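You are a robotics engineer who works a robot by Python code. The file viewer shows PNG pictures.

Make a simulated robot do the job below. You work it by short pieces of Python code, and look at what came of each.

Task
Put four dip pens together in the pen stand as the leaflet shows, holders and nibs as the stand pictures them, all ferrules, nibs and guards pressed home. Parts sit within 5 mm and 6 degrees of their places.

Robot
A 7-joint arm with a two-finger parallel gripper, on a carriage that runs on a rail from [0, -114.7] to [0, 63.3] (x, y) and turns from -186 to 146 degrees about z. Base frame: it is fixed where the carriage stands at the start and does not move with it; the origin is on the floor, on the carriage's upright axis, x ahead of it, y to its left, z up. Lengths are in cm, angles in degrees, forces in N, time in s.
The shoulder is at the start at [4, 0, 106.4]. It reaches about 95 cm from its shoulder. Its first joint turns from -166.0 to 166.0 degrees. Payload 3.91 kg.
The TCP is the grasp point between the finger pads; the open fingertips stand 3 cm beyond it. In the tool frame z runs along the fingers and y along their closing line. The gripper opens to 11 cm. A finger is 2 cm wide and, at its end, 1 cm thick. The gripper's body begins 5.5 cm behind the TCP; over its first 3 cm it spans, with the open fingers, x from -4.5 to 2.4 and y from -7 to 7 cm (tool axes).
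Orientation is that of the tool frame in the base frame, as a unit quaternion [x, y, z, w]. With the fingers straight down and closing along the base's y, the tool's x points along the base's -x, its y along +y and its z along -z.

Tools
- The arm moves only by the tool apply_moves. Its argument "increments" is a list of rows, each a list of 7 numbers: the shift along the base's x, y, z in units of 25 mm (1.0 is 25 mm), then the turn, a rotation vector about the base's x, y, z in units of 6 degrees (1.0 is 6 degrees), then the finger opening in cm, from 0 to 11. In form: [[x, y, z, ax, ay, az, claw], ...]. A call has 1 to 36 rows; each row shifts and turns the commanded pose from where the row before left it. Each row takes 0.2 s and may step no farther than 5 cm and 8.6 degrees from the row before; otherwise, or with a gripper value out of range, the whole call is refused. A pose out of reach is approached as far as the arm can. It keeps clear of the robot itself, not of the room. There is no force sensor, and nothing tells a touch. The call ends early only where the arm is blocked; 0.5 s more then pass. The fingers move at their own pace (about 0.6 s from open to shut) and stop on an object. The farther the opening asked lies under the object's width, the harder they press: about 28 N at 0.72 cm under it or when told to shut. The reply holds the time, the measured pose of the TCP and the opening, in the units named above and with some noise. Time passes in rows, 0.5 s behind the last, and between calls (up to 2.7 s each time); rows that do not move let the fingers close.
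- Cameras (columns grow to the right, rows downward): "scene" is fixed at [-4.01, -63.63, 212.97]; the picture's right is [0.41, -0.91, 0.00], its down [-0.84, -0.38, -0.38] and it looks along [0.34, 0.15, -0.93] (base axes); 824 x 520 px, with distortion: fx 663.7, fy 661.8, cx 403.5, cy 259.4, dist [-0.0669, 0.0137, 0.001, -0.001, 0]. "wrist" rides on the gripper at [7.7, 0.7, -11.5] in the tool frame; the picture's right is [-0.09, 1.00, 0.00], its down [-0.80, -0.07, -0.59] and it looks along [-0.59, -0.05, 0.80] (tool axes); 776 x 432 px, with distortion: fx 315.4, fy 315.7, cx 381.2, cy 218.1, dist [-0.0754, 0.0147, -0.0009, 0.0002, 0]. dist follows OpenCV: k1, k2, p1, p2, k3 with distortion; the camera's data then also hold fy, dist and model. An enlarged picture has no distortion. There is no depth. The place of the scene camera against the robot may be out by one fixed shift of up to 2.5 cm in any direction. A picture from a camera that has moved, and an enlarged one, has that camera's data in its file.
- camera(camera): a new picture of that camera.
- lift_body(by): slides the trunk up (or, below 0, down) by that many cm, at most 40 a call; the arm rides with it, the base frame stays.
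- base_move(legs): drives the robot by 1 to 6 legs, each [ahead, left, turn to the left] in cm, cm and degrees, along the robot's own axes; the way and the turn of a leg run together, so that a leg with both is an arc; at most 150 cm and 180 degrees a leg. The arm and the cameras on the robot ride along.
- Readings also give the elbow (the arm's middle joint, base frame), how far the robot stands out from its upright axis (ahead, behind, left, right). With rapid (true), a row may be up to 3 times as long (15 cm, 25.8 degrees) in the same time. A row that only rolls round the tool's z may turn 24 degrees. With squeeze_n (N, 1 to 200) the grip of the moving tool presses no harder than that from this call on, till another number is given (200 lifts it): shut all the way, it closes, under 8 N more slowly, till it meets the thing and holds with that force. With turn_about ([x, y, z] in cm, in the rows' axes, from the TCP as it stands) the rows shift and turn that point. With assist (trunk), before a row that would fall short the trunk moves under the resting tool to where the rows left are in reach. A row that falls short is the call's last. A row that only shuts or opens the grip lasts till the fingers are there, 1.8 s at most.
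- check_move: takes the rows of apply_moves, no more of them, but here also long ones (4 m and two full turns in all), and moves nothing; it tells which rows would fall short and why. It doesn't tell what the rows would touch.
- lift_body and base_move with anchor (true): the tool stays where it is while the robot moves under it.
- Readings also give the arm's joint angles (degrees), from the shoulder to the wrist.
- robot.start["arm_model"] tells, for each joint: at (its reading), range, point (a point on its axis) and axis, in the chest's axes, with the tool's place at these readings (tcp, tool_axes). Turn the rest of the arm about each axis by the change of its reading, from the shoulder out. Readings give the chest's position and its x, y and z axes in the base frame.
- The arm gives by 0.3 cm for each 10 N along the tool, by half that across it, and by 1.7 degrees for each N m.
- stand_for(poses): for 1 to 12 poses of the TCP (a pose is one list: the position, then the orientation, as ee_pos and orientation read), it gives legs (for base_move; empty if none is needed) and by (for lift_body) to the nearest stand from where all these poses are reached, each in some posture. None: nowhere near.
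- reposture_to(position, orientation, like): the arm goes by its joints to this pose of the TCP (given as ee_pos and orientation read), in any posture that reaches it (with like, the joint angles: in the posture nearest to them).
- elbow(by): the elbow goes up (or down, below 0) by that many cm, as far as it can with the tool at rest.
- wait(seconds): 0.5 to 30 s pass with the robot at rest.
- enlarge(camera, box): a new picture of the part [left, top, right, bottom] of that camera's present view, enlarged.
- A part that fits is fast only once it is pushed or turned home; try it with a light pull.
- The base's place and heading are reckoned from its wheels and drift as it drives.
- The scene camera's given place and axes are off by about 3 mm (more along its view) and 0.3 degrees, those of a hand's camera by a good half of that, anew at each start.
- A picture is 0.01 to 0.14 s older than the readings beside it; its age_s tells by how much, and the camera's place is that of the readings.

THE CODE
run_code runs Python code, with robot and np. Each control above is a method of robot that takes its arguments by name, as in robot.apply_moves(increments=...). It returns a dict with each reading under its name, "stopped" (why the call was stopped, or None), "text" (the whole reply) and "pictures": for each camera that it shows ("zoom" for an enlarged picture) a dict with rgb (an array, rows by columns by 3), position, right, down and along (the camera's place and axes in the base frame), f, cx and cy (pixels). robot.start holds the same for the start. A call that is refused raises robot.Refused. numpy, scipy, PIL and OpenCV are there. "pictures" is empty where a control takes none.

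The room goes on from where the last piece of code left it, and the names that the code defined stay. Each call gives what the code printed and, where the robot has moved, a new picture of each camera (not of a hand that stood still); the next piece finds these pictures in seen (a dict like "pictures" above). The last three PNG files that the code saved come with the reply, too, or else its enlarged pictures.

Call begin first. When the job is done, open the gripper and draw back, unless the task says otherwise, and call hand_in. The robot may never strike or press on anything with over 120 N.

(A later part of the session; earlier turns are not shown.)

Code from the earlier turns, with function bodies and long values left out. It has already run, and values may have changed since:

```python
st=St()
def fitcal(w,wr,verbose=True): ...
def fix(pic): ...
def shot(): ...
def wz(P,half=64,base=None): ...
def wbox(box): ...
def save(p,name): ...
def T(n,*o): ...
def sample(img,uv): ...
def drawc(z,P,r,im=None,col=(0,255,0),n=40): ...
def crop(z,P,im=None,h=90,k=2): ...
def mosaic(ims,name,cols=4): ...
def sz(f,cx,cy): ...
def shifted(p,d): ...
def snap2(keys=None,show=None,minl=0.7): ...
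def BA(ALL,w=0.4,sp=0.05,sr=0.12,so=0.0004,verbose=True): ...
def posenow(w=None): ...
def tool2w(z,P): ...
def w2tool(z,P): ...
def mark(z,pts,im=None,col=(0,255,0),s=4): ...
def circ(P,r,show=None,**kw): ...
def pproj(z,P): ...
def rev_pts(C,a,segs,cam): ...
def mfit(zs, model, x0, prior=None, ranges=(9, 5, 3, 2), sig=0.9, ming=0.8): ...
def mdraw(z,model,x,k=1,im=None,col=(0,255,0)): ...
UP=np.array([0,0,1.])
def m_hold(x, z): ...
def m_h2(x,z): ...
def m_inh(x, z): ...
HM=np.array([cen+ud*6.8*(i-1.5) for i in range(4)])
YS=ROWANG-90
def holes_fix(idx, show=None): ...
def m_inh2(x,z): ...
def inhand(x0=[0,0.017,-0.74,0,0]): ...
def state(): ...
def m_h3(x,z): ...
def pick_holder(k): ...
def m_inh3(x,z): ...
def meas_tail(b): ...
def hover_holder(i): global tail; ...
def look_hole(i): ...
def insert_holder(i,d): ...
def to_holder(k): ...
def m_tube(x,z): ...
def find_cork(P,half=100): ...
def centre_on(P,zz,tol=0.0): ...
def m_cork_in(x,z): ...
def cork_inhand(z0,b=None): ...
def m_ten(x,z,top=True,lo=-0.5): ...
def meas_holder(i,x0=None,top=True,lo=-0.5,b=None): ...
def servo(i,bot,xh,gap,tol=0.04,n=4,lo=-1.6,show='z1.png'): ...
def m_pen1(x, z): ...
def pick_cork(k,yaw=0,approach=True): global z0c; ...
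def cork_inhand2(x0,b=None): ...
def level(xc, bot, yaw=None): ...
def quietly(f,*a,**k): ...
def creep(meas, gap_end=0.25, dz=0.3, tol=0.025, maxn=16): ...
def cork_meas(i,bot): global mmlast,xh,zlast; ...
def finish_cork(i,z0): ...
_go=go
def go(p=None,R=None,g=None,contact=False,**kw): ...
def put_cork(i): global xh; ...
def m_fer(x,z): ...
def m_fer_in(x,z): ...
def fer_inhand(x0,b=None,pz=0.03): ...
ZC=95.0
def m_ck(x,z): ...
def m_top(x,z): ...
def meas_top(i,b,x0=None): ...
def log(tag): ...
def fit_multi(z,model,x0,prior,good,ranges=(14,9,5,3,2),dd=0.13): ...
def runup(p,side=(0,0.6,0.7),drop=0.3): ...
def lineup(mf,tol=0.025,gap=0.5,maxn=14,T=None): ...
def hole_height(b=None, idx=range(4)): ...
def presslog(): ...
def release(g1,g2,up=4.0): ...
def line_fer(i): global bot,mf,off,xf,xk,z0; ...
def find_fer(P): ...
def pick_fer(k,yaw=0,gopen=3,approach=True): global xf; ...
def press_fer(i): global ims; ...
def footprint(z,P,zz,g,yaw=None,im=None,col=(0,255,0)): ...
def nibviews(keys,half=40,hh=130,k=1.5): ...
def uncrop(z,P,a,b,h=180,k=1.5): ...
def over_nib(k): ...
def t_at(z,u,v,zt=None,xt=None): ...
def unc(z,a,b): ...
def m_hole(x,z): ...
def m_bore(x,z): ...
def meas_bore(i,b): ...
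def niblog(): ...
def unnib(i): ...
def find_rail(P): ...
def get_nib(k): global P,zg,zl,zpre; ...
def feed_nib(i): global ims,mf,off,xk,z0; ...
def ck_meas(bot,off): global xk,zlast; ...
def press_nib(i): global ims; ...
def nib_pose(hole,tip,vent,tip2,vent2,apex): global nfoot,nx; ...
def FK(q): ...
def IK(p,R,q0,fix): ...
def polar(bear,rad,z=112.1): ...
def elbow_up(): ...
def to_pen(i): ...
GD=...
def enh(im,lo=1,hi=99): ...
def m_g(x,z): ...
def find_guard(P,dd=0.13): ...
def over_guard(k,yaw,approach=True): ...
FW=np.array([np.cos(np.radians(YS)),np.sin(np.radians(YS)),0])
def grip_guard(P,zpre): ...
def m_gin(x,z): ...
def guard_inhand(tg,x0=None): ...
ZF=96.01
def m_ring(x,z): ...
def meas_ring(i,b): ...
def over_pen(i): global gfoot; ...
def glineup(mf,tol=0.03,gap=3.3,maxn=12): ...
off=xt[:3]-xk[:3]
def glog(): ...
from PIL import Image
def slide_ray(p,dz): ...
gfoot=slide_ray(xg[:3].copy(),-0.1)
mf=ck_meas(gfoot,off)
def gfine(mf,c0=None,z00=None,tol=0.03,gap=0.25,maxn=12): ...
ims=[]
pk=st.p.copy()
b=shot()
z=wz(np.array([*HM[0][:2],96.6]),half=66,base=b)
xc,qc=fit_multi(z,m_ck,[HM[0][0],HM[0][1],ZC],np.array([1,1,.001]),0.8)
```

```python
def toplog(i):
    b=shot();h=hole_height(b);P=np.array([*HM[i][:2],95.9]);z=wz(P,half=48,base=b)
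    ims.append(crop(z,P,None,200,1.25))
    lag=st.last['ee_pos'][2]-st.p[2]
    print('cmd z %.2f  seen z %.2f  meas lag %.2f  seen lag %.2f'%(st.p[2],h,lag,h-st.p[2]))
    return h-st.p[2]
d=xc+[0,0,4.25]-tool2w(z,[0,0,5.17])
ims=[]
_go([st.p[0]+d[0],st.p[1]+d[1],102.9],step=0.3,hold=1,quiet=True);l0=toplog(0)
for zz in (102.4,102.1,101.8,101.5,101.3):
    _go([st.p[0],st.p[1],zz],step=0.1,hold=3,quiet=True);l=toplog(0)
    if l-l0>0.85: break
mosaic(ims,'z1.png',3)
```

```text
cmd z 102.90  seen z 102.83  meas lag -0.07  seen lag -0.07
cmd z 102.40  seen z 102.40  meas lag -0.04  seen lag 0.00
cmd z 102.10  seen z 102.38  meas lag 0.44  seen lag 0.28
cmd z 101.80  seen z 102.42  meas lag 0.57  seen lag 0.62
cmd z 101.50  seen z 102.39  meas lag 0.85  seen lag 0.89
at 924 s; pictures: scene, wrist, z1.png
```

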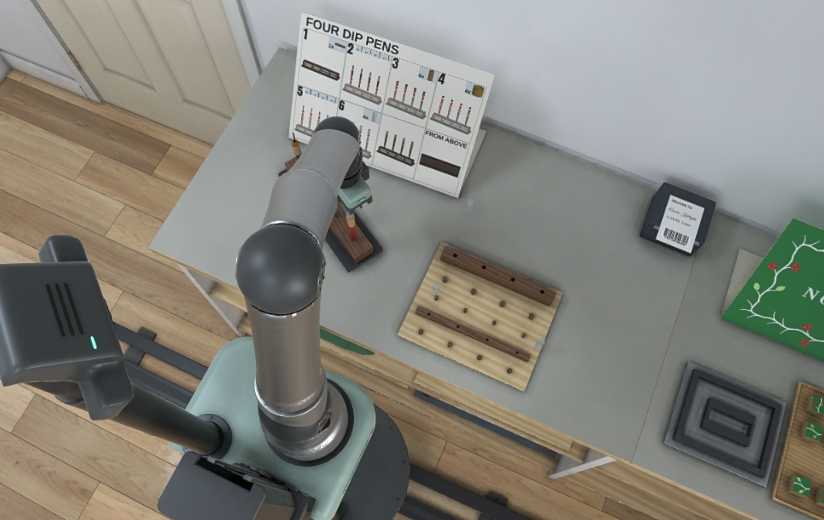

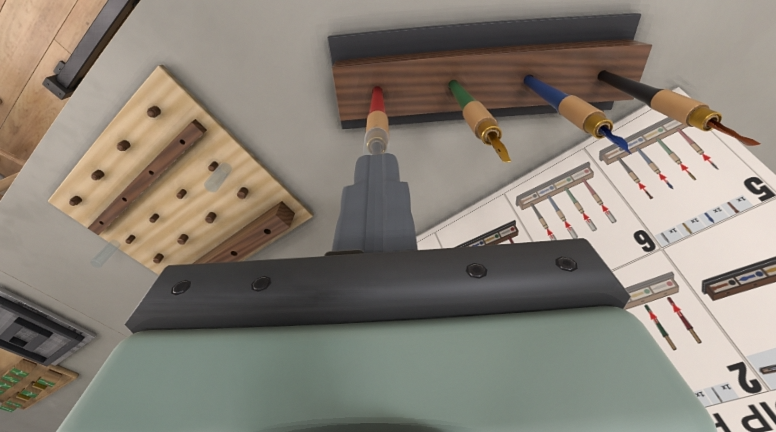

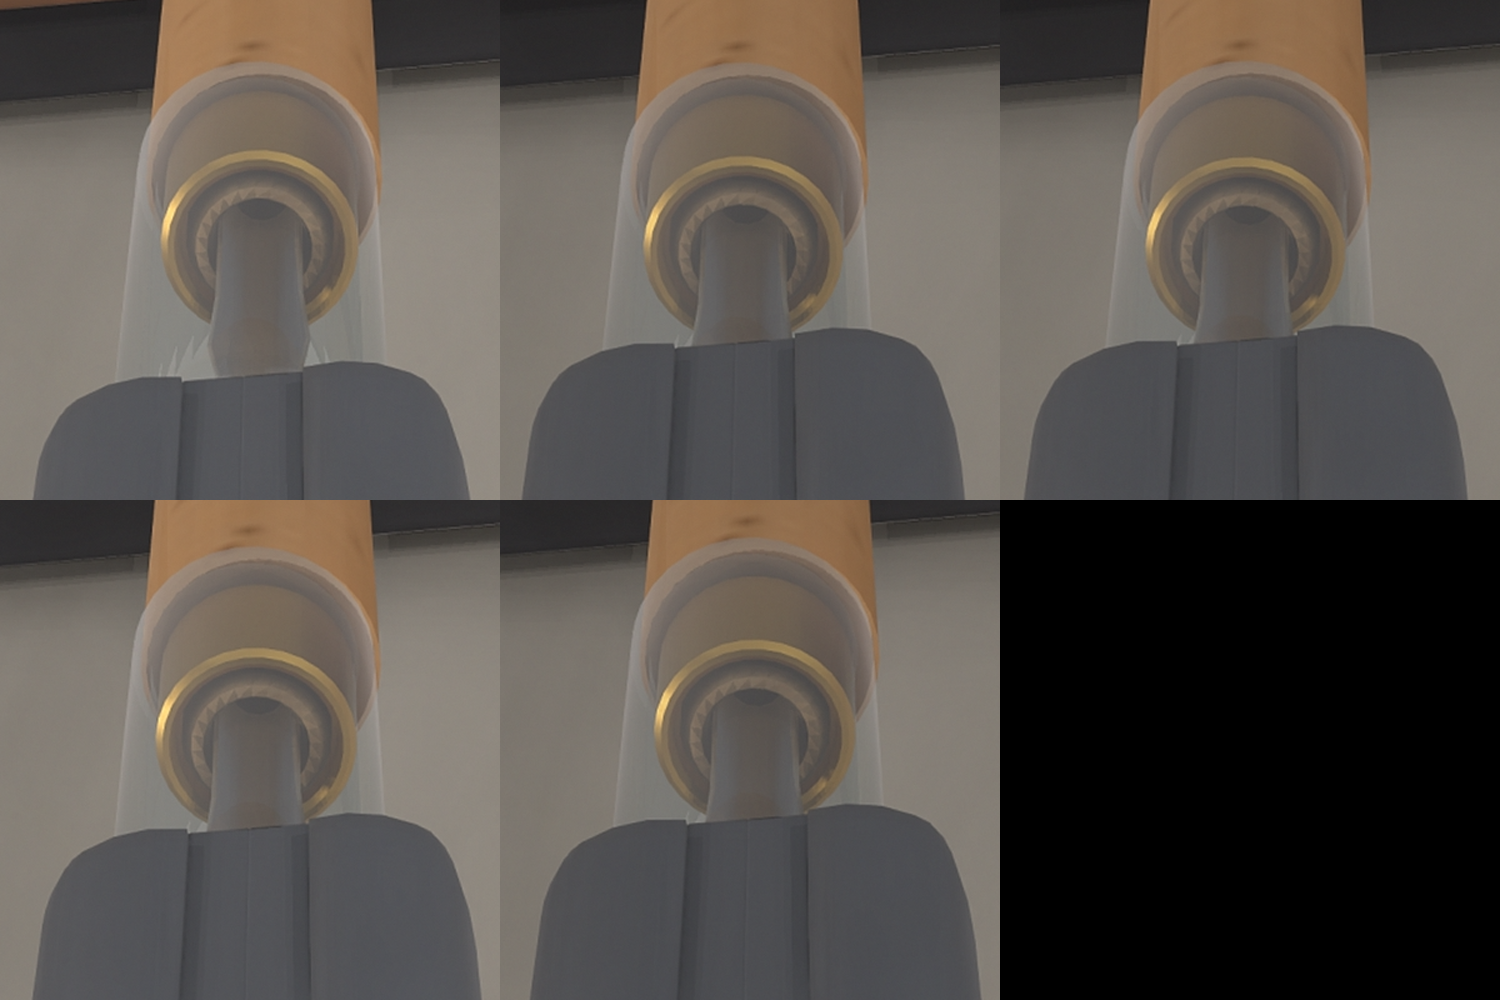

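```python
_go([st.p[0],st.p[1],102.7],step=0.15,hold=1,quiet=True)
go([st.p[0],st.p[1],104.0],step=0.5,quiet=True);go(g=3.0,hold=3,quiet=True)
def regrip(i,zt=99.9):
    b=shot();z=wz(np.array([*HM[i][:2],95.6]),half=66,base=b)
    xc,qc=fit_multi(z,m_ck,[HM[i][0],HM[i][1],ZC],np.array([1,1,.001]),0.8)
    d=xc+[0,0,3]-tool2w(z,[0.03,0.015,w2tool(z,xc+[0,0,3])[2]]);print(xc,qc,d)
    go([st.p[0]+d[0],st.p[1]+d[1],zt],step=0.4,hold=2,quiet=True)
    b=shot();z=wz(np.array([*HM[i][:2],95.0]),half=66,base=b)
    xc,qc=fit_multi(z,m_ck,xc,np.array([1,1,.001]),0.8);print(xc,qc,w2tool(z,xc+[0,0,3]))
    go(g=1.9,hold=2,quiet=True);go(g=0,hold=6,squeeze_n=12,contact=True)
regrip(0)
z0=st.p[2]+1.1
ims=[];glog()
for dep in (0.8,0.5):
    _go([st.p[0],st.p[1],z0-dep],step=0.1,hold=2,quiet=True);glog()
mosaic(ims,'z1.png',3)
```

```text
[ 41.886 -31.892  95.   ] [0.95, 0.9, 0.43] [ 0.002 -0.036  0.   ]
[ 41.847 -31.968  95.   ] [0.97, 0.95, 0.21] [-0.048 -0.005  1.882]
t 933.9 pos [41.76, -31.95, 99.88] err [-0.09 -0.03 -0.01] aerr [-0.03 -0.02 -0.1 ] w 1.42 stop None
cmd depth 1.10  meas lag -0.01  seen lag -0.05  w 1.42
cmd depth 0.80  meas lag -0.12  seen lag -0.07  w 1.42
cmd depth 0.50  meas lag -0.12  seen lag -0.10  w 1.42
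at 936 s; pictures: scene, wrist, z1.png
```

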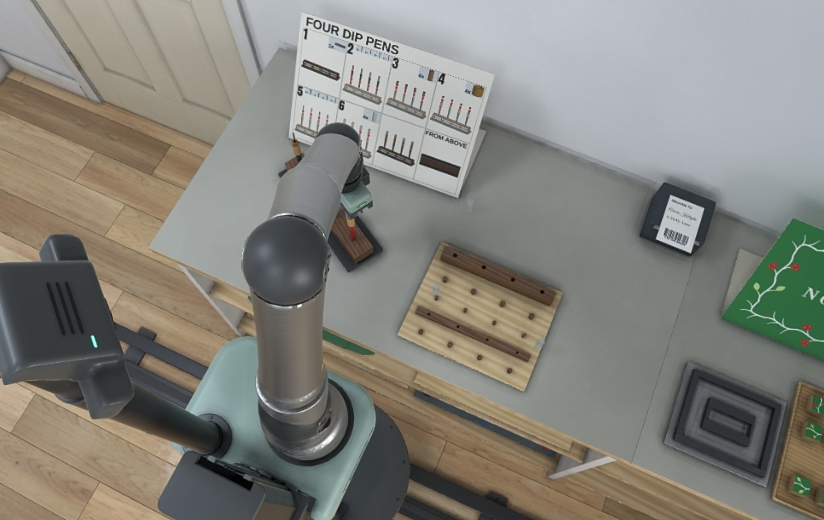

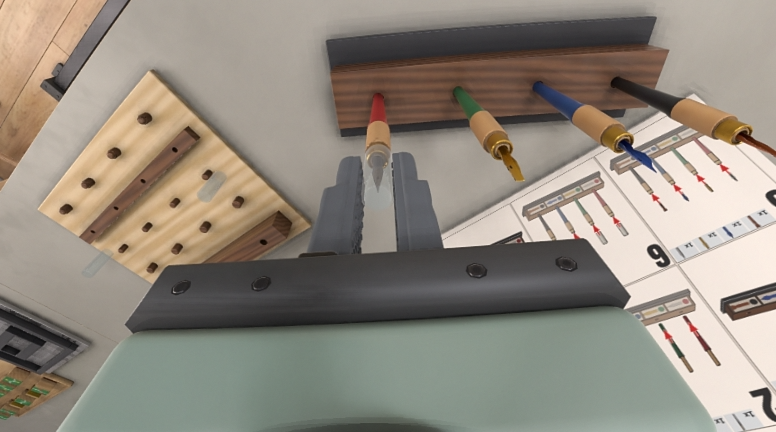

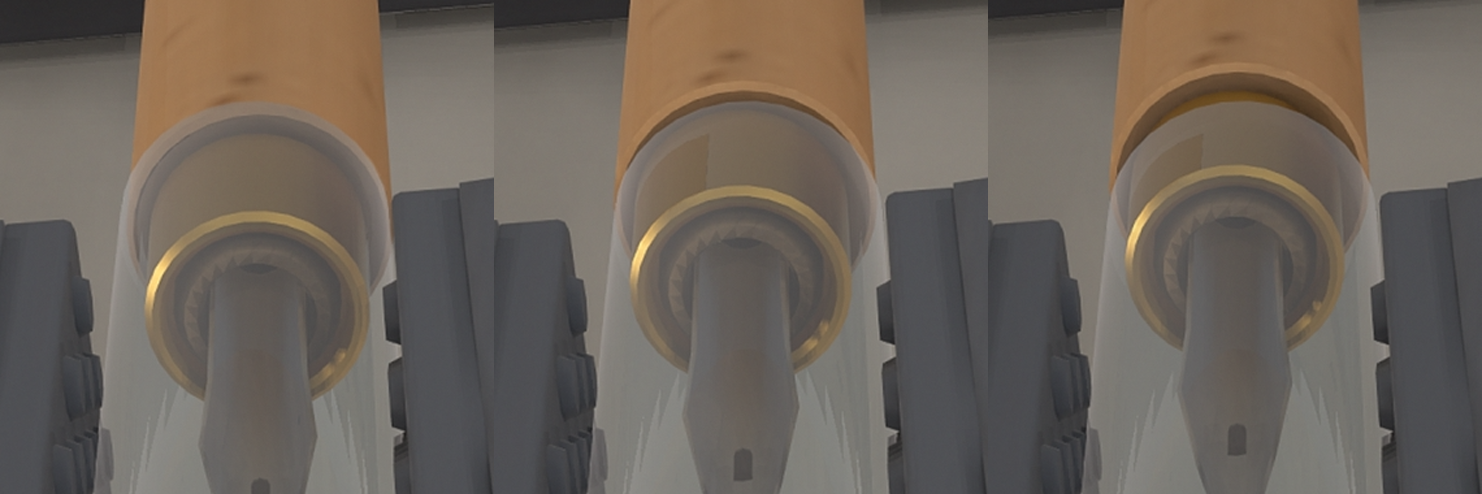

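```python
_go([st.p[0],st.p[1],z0-1.15],step=0.12,hold=2,quiet=True)
release(2.2,3.4,4.5)
print(GD)
P,zpre=over_guard('g2',YS)
```

```text
{'g1': array([ 37.28, -46.08,  79.83]), 'g2': array([ 39.15, -52.45,  80.6 ]), 'g3': array([ 37.06, -76.25,  80.6 ]), 'g4': array([ 60.4 , -51.17,  79.85])}
guard [ 39.079 -52.129  80.6  ] [1.0, 1.0, 0.71, 0.06] tool [ 0.187  0.132 10.988]
t 947.4 pos [39.08, -52.25, 88.3] err [ 0.02 -0.03 -0.1 ] aerr [ 0.    0.   -0.03] w 3.4 stop None
guard [ 39.117 -52.245  80.6  ] [0.85, 1.0, 0.33, 0.0] tool [-0.042  0.018  7.74 ]
t 949.1 pos [39.12, -52.18, 85.5] err [ 0.01  0.05 -0.1 ] aerr [ 0.    0.   -0.03] w 3.4 stop None
guard [ 39.118 -52.125  80.6  ] [1.0, 1.0, 0.17, 0.12] tool [0.036 0.067 4.94 ]
at 949 s; pictures: scene, wrist, z1.png
```

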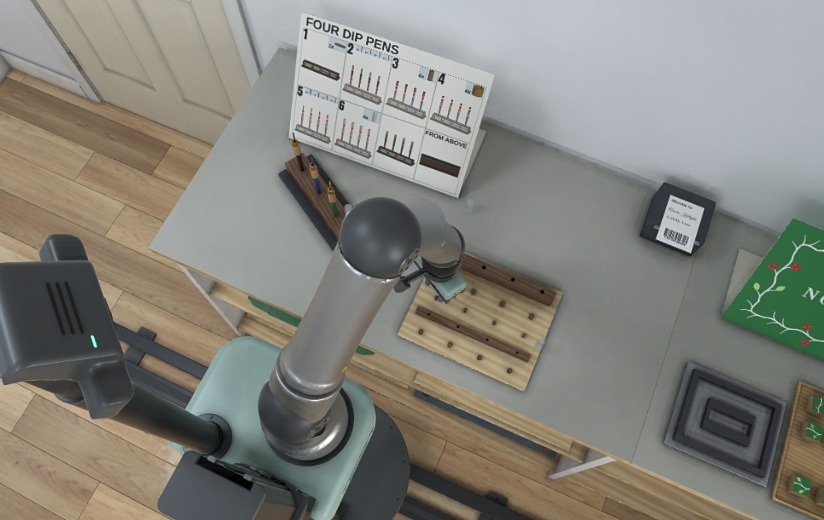

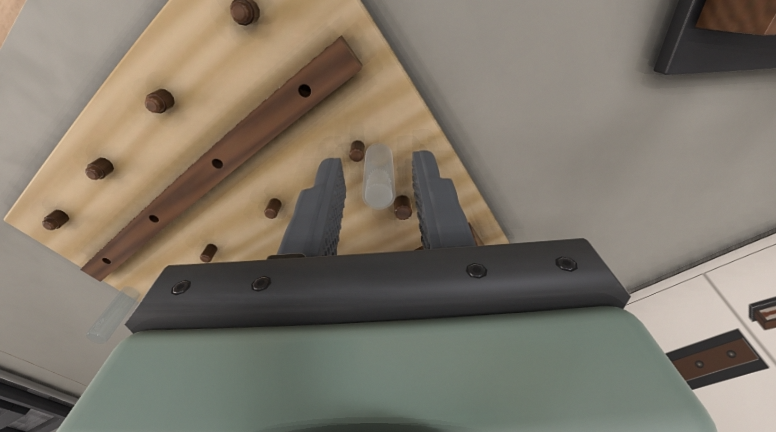

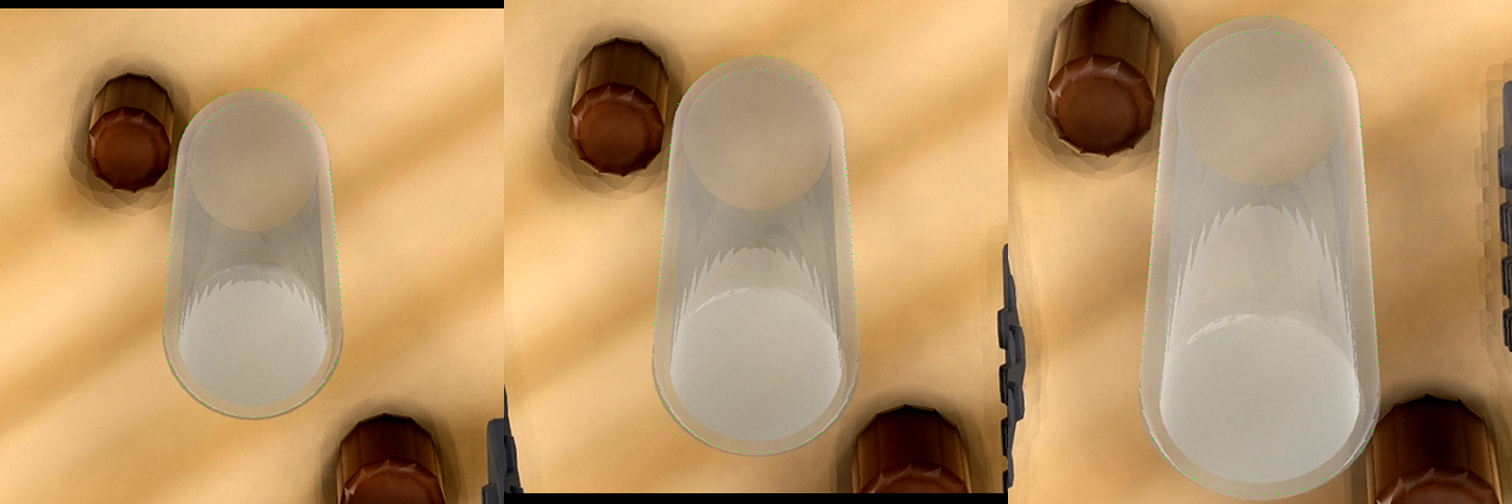

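```python
tg=grip_guard(P,zpre);print(tg)
xg,zgi=guard_inhand(tg)
save(mdraw(zgi,m_gin,xg,2),'z1.png')
over_pen(1)
b=shot();xt,xk,z=meas_ring(1,b)
```

```text
t 952.7 pos [39.12, -52.18, 85.49] err [ 0.01  0.04 -0.09] aerr [ 0.    0.   -0.02] w 1.45 stop None
   elbow [0.5, 1.0, 27.8, 121.3, -0.5, 57.9, 58.0] [8.15, -40.18, 144.09]
t 958.0 pos [36.82, -25.06, 107.78] err [ 0.13 -0.06 -0.2 ] aerr [ 0.    0.   -0.02] w 1.45 stop None
[0.036 0.067 4.94 ]
 guard in hand [-0.028  0.014  4.94   0.001 -0.005  0.766  0.655  4.217] [[1.0, 1.0, 0.6, 0.96]]
   elbow [1.3, 12.1, 25.1, 108.5, -5.9, 60.6, 56.5] [15.37, -40.58, 142.89]
t 961.0 pos [45.4, -26.22, 106.23] err [ 0.14 -0.11  0.08] aerr [ 0.    0.   -0.02] w 1.45 stop None
 ring [ 45.309 -26.071  96.01 ] [[0.96, 1.0, 1.0, 0.9, 1.0]] cork [ 45.254 -26.08   95.   ] [1.0, 1.0, 1.0] off [0.055 0.01  1.01 ]
at 961 s; pictures: scene, wrist, z1.png, z2.png
```

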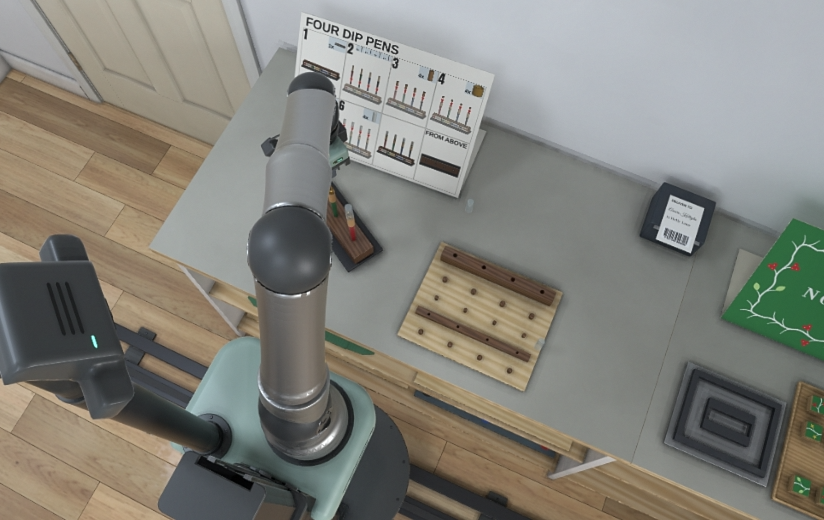

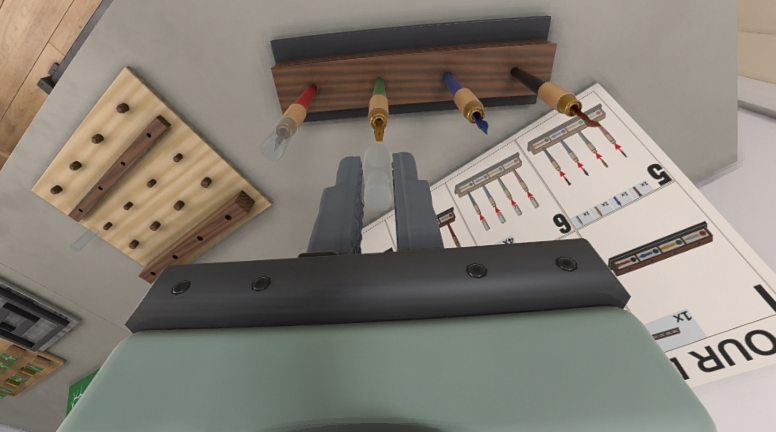

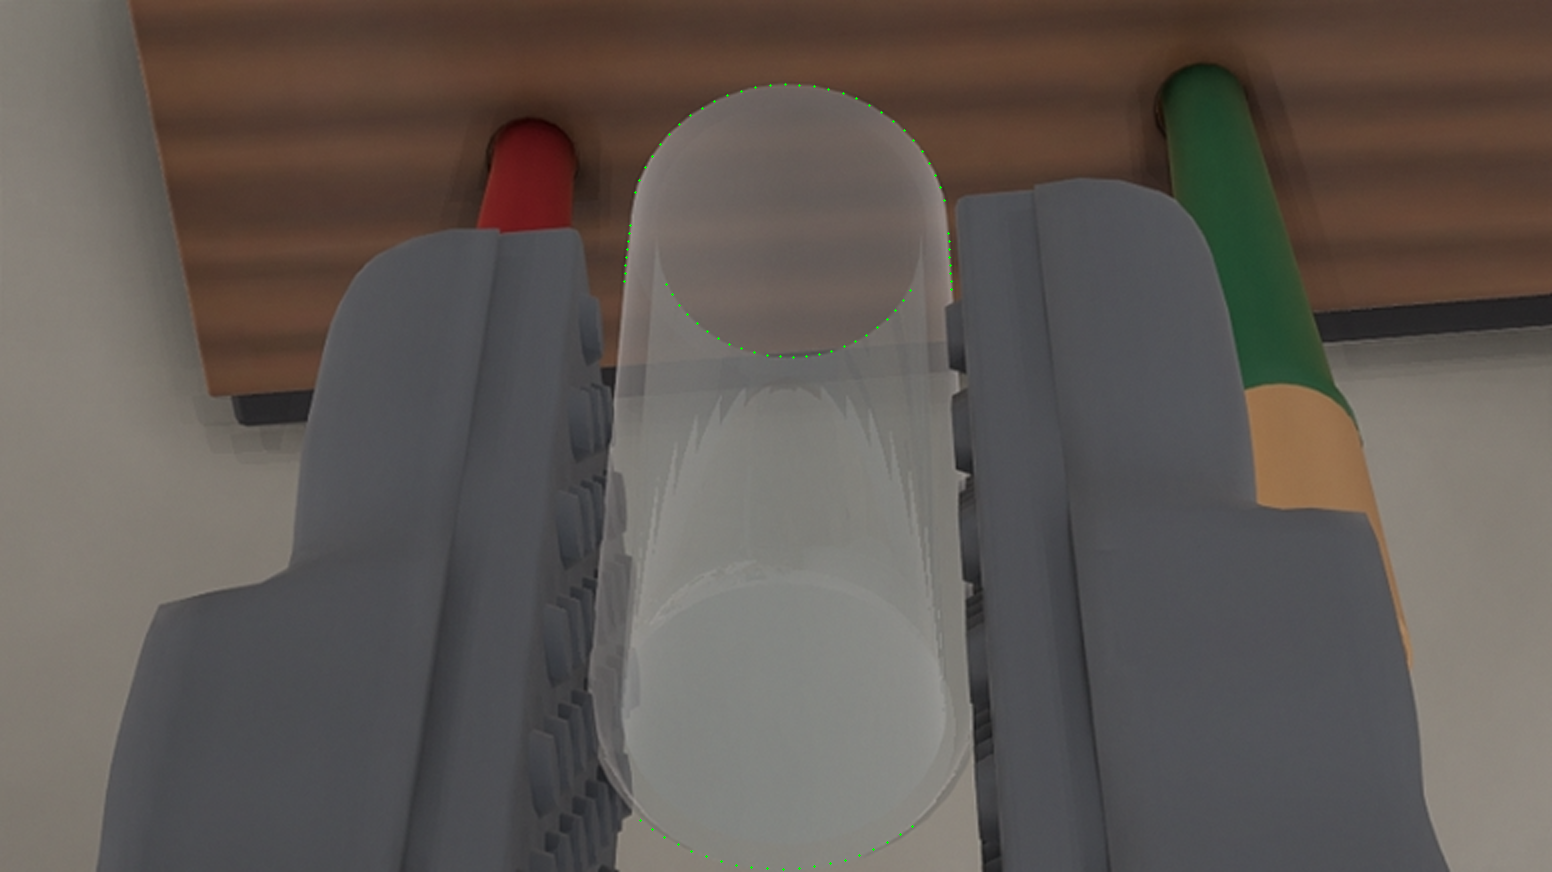

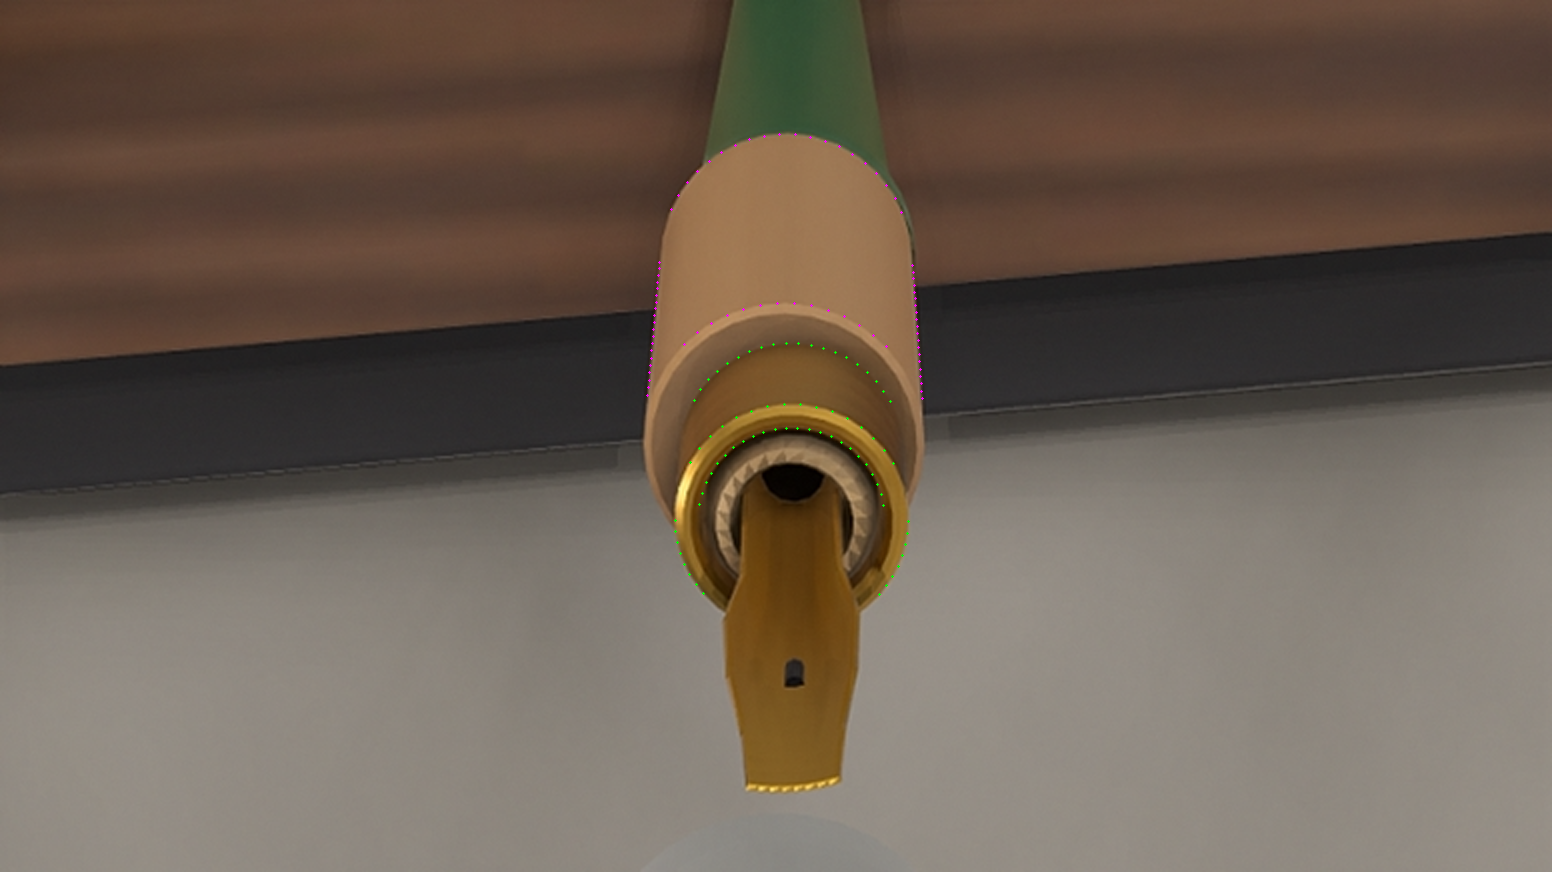

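```python
def guard_on(i,dz=-0.1):
    global gfoot,off,mf,z0,ims
    gfoot=slide_ray(xg[:3].copy(),dz);off=xt[:3]-xk[:3];mf=ck_meas(gfoot,off)
    z0=glineup(mf,tol=0.06)
    for gap in (2.0,1.0,0.25):
        _go([st.p[0],st.p[1],z0+gap],step=0.15,hold=1,quiet=True)
        d=mf();print(gap,d.round(3));assert np.hypot(*d[:2])<0.18
    z0=gfine(mf,tol=0.025,maxn=14);print(z0,st.p)
    ims=[];l0=glog()
    for dep in (0.25,0.55):
        _go([st.p[0],st.p[1],z0-dep],step=0.12,hold=1,quiet=True);lag=glog()
        if lag-l0>0.17: break
    mosaic(ims,'z1.png',3);return l0
lag0=guard_on(1)
```

```text
try 0 [-0.004 -0.029 -3.304]
2.0 [ 0.005 -0.018 -1.992]
1.0 [-0.031 -0.018 -0.954]
0.25 [-0.032 -0.009 -0.204]
  try 0 [ 0.045 -0.015 -0.241]
  try 1 [ 0.012 -0.065 -0.26 ]
  try 2 [ 0.04   0.023 -0.275]
  try 3 [ 0.041 -0.005 -0.266]
  try 4 [ 0.012  0.021 -0.237]
100.84904328679727 [ 45.26  -26.076 101.097]
cmd depth -0.25  meas lag -0.02  seen lag 0.01  w 1.45
cmd depth 0.25  meas lag 0.35  seen lag 0.27  w 1.45
at 984 s; pictures: scene, wrist, z1.png
```

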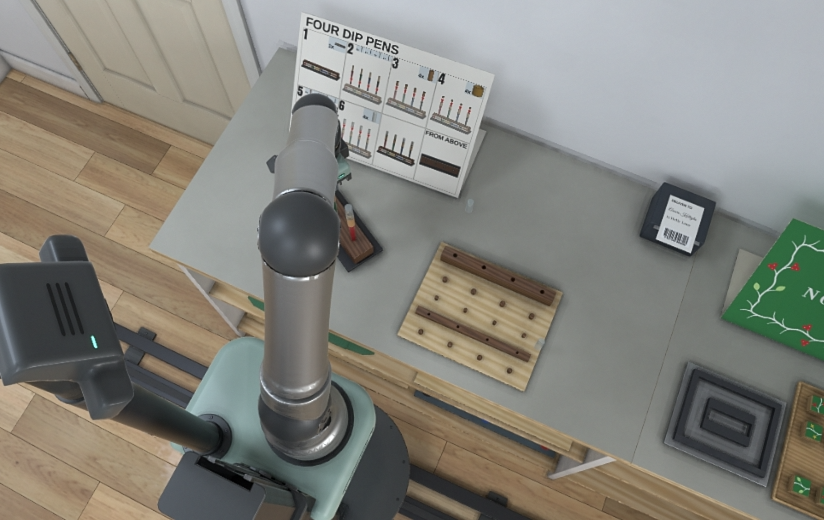

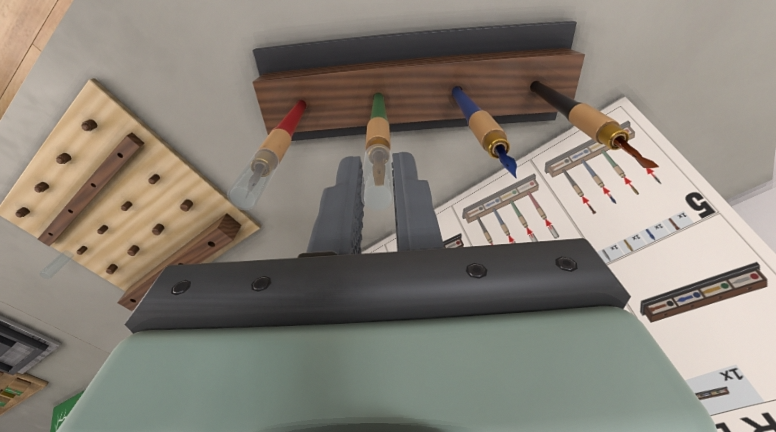

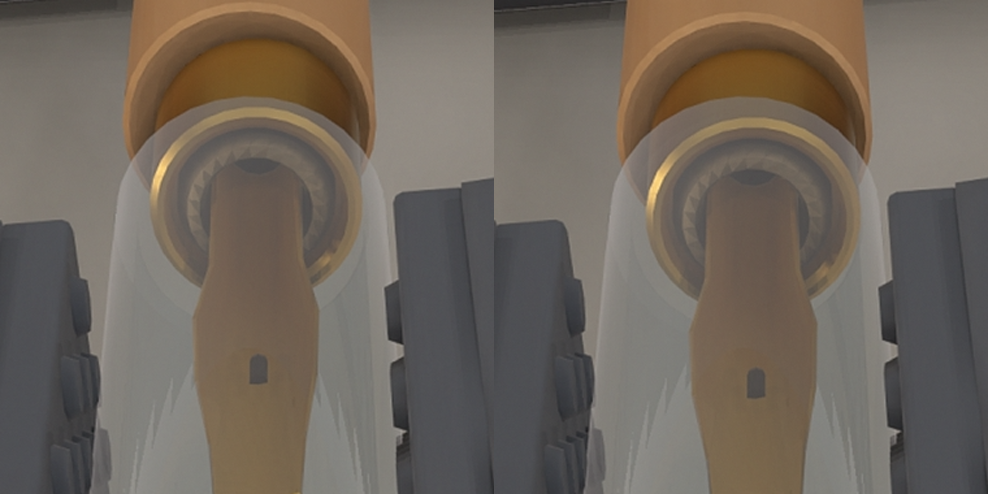

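```python
def m_ring2(x,z):
    return x[:3],UP,[('arc',0,0.6,125,235,20),('arc',0,0.6,50,110,12),('arc',0,0.6,-110,-50,12)]
def ring_meas(bot):
    def f():
        global xk,zlast,xr
        b=shot();zlast=wz(xk-[0,0,0.3],half=56,base=b)
        xk,q=fit_multi(zlast,m_ck,[xk[0],xk[1],ZC],np.array([1,1,.001]),0.8);assert q[0]>0.7 and np.mean(q)>0.55,q
        xr,qr=mfit(zlast,m_ring2,xk+off,prior=np.array([1,1,.001]),ranges=(3,2))
        d1=xk+off-tool2w(b,bot);d2=xr[:3]-tool2w(b,bot)
        print('   [cork',d1[:2].round(3),'ring',d2[:2].round(3),np.round(qr[0],2),']',end='')
        return d2 if np.mean(qr[0])>0.7 and np.hypot(*(d1-d2)[:2])<0.05 else d1
    return f
_go([st.p[0],st.p[1],z0+0.6],step=0.15,hold=1,quiet=True)
mf=ring_meas(gfoot)
z0=gfine(mf,c0=st.p+0.02*np.array([0.505,0.863,0])-0.02*FW,z00=z0,tol=0.02,gap=0.18,maxn=16);print(z0,st.p)
save(mdraw(zlast,m_ring2,xr,2),'z2.png')
ims=[];l0=glog()
for dep in (0.2,0.55):
    _go([st.p[0],st.p[1],z0-dep],step=0.12,hold=1,quiet=True);lag=glog()
    if lag-l0>0.15: break
mosaic(ims,'z1.png',3)
```

```text
[cork [ 0.063 -0.025] ring [ 0.07  -0.029] [1.   1.   0.92] ]  try 0 [ 0.07  -0.029 -0.196]
   [cork [-0.044  0.019] ring [-0.039  0.017] [1.   1.   0.92] ]  try 1 [-0.039  0.017 -0.079]
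   [cork [-0.053  0.058] ring [-0.045  0.055] [1.   1.   0.92] ]  try 2 [-0.045  0.055 -0.156]
   [cork [-0.022  0.011] ring [-0.015  0.007] [1.   1.   0.92] ]  try 3 [-0.015  0.007 -0.138]
100.9021615340553 [ 45.289 -26.05  101.072]
cmd depth -0.17  meas lag -0.15  seen lag -0.11  w 1.45
cmd depth 0.20  meas lag -0.16  seen lag -0.09  w 1.45
cmd depth 0.55  meas lag -0.09  seen lag -0.12  w 1.45
at 998 s; pictures: scene, wrist, z2.png, z1.png
```

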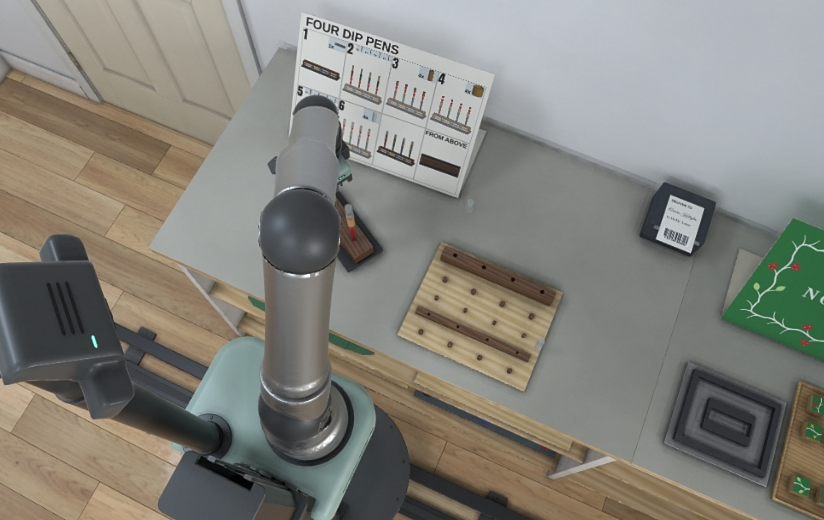

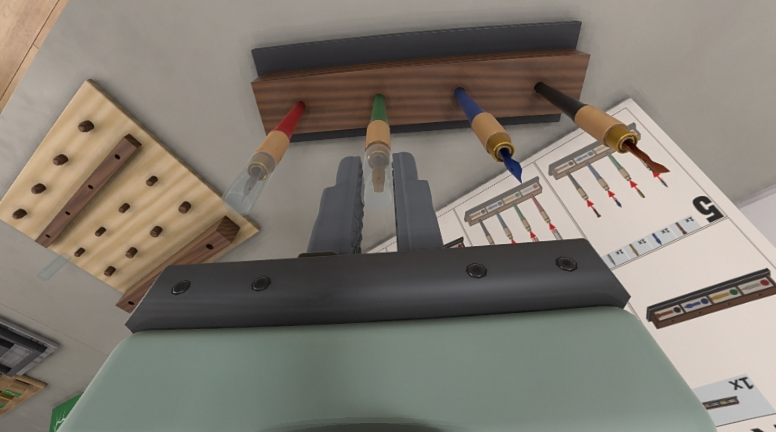

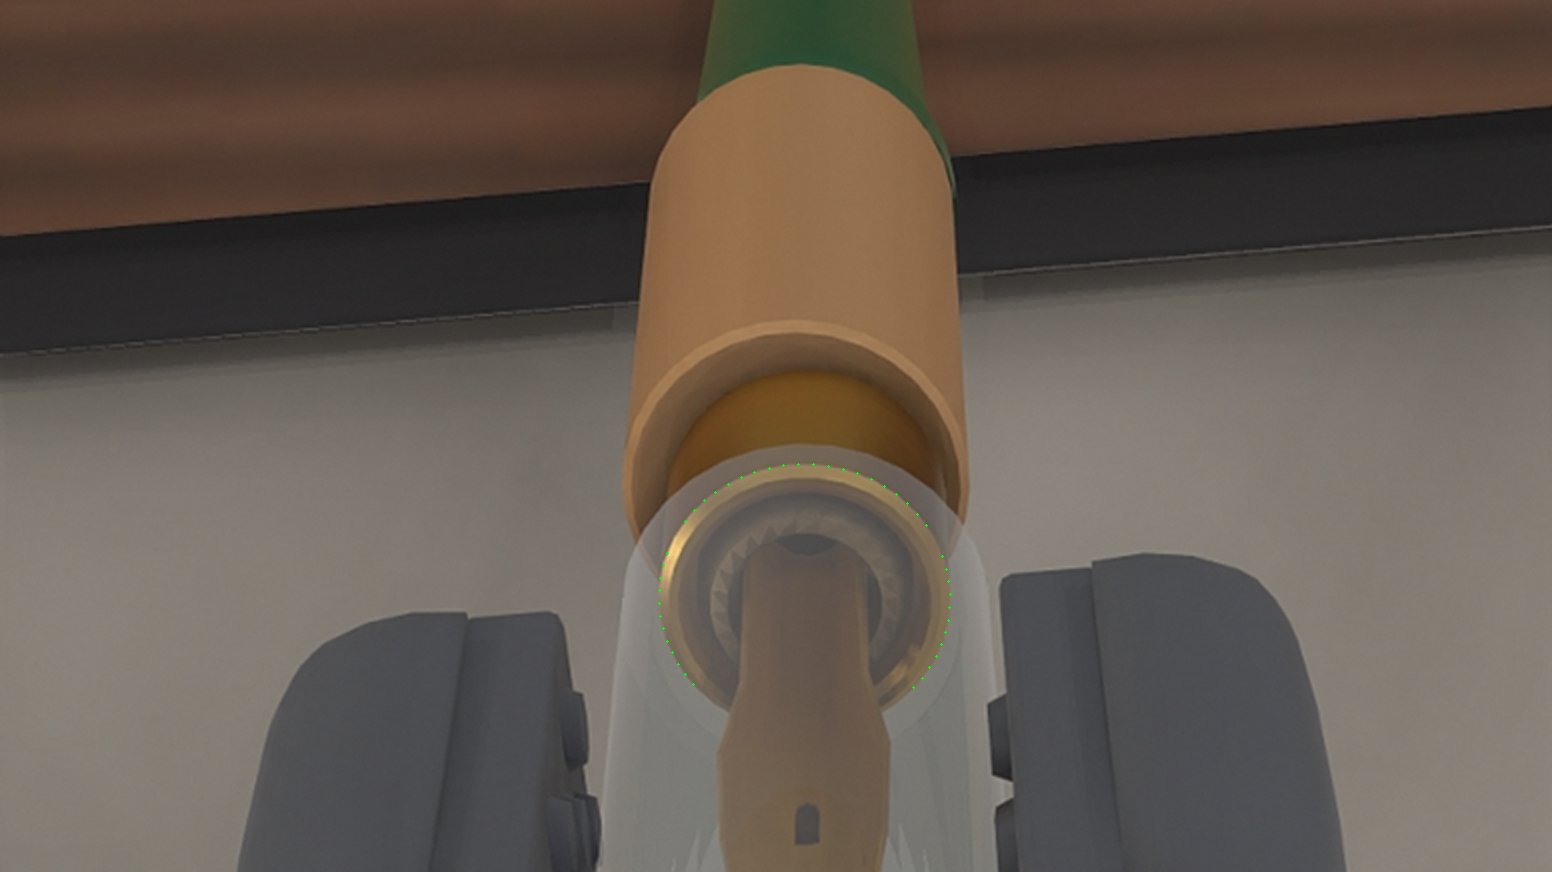

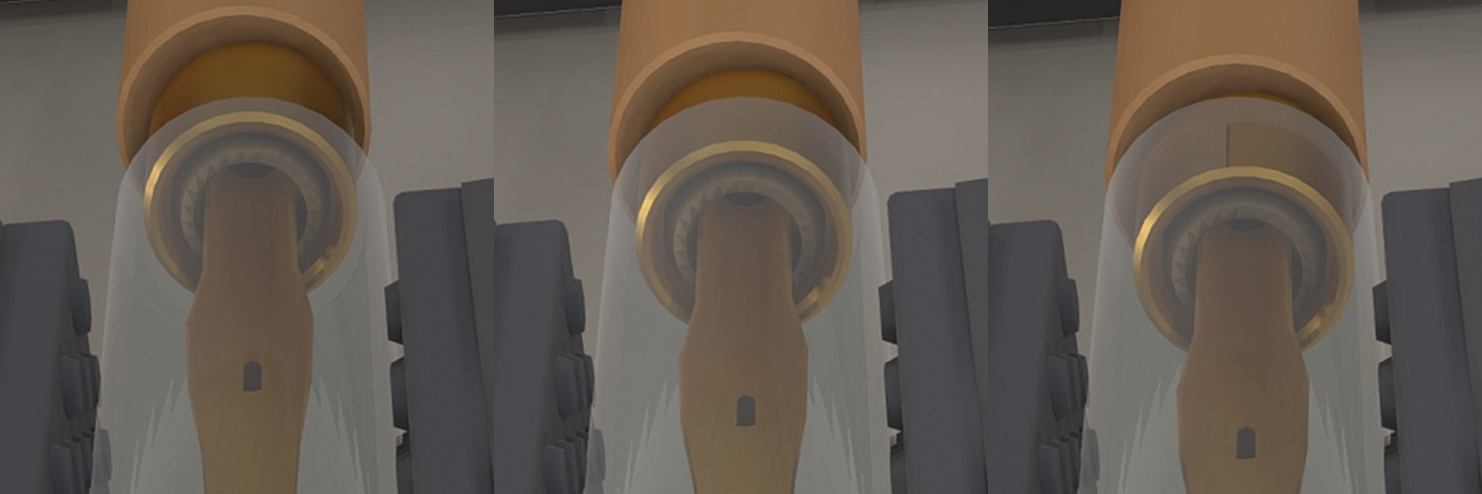

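```python
def m_ring3(x,z):
    C=tool2w(z,x[:3]);a=z['tR'].apply([0,0,-1.])
    return C,a,[('arc',0,0.6,125,235,20),('arc',0,0.6,50,110,12),('arc',0,0.6,-110,-50,12)]
def flog(keep=True):
    b=shot();h=hole_height(b);z=wz(tool2w(b,[0,0,4.6]),half=50,base=b)
    zt=float(np.clip(h-ZF,gfoot[2]-1.2,gfoot[2]));best=None
    for dz in (0,0.15,-0.15):
        x,q=mfit(z,m_ring3,[gfoot[0],gfoot[1],zt+dz],prior=np.array([.001,1,1]),ranges=(5,3,2))
        if best is None or sum(q[0])>best[0]: best=(sum(q[0]),x,q[0])
    if keep: ims.append(crop(z,tool2w(b,[0,0,4.6]),None,190,1.0))
    print('cmd %.2f  seen depth %.2f lag %.2f (%.2f) | ring: app.depth %.2f  y %.3f q %.1f'%(z0-st.p[2],z0-h,h-st.p[2],st.last['ee_pos'][2]-st.p[2],gfoot[2]-best[1][2],best[1][1]-gfoot[1],best[0]))
    return h-st.p[2]
ims=[]
_go(hold=2,squeeze_n=200,quiet=True)
for dep in (0.7,0.8,0.9,1.0,1.1,1.2,1.3,1.45,1.6,1.75,1.4,1.15,1.0,0.9,0.8,0.7,0.6,0.5):
    _go([st.p[0],st.p[1],z0-dep],step=0.12,hold=1,quiet=True);flog(dep in (0.9,1.1,1.3,1.75,1.15,0.7,0.5))
mosaic(ims,'z1.png',4)
```

```text
cmd 0.70  seen depth 0.80 lag -0.10 (-0.04) | ring: app.depth 0.70  y 0.034 q 2.9
cmd 0.80  seen depth 0.88 lag -0.08 (-0.14) | ring: app.depth 0.79  y 0.033 q 2.9
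cmd 0.90  seen depth 0.98 lag -0.08 (-0.15) | ring: app.depth 0.91  y 0.033 q 2.9
cmd 1.00  seen depth 1.09 lag -0.09 (-0.09) | ring: app.depth 1.01  y 0.033 q 2.9
cmd 1.10  seen depth 1.13 lag -0.03 (-0.00) | ring: app.depth 1.05  y 0.026 q 2.9
cmd 1.20  seen depth 1.15 lag 0.05 (0.08) | ring: app.depth 1.07  y 0.033 q 2.9
cmd 1.30  seen depth 1.15 lag 0.15 (0.16) | ring: app.depth 1.07  y 0.032 q 2.9
cmd 1.45  seen depth 1.18 lag 0.27 (0.26) | ring: app.depth 1.09  y 0.039 q 2.9
cmd 1.60  seen depth 1.19 lag 0.41 (0.40) | ring: app.depth 1.24  y -0.021 q 1.3
cmd 1.75  seen depth 1.21 lag 0.54 (0.68) | ring: app.depth 1.25  y -0.020 q 1.3
cmd 1.40  seen depth 1.18 lag 0.22 (0.37) | ring: app.depth 1.09  y 0.037 q 2.9
cmd 1.15  seen depth 1.15 lag 0.00 (0.13) | ring: app.depth 1.04  y 0.011 q 2.9
cmd 1.00  seen depth 1.12 lag -0.12 (-0.09) | ring: app.depth 1.01  y -0.003 q 2.9
cmd 0.90  seen depth 1.06 lag -0.16 (-0.05) | ring: app.depth 0.96  y 0.026 q 2.9
cmd 0.80  seen depth 0.96 lag -0.16 (-0.04) | ring: app.depth 0.85  y 0.025 q 2.9
cmd 0.70  seen depth 0.85 lag -0.15 (-0.05) | ring: app.depth 0.74  y 0.025 q 2.9
cmd 0.60  seen depth 0.74 lag -0.14 (-0.08) | ring: app.depth 0.63  y 0.022 q 2.9
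cmd 0.50  seen depth 0.59 lag -0.09 (-0.07) | ring: app.depth 0.46  y 0.018 q 2.9
at 1010 s; pictures: scene, wrist, z1.png
```

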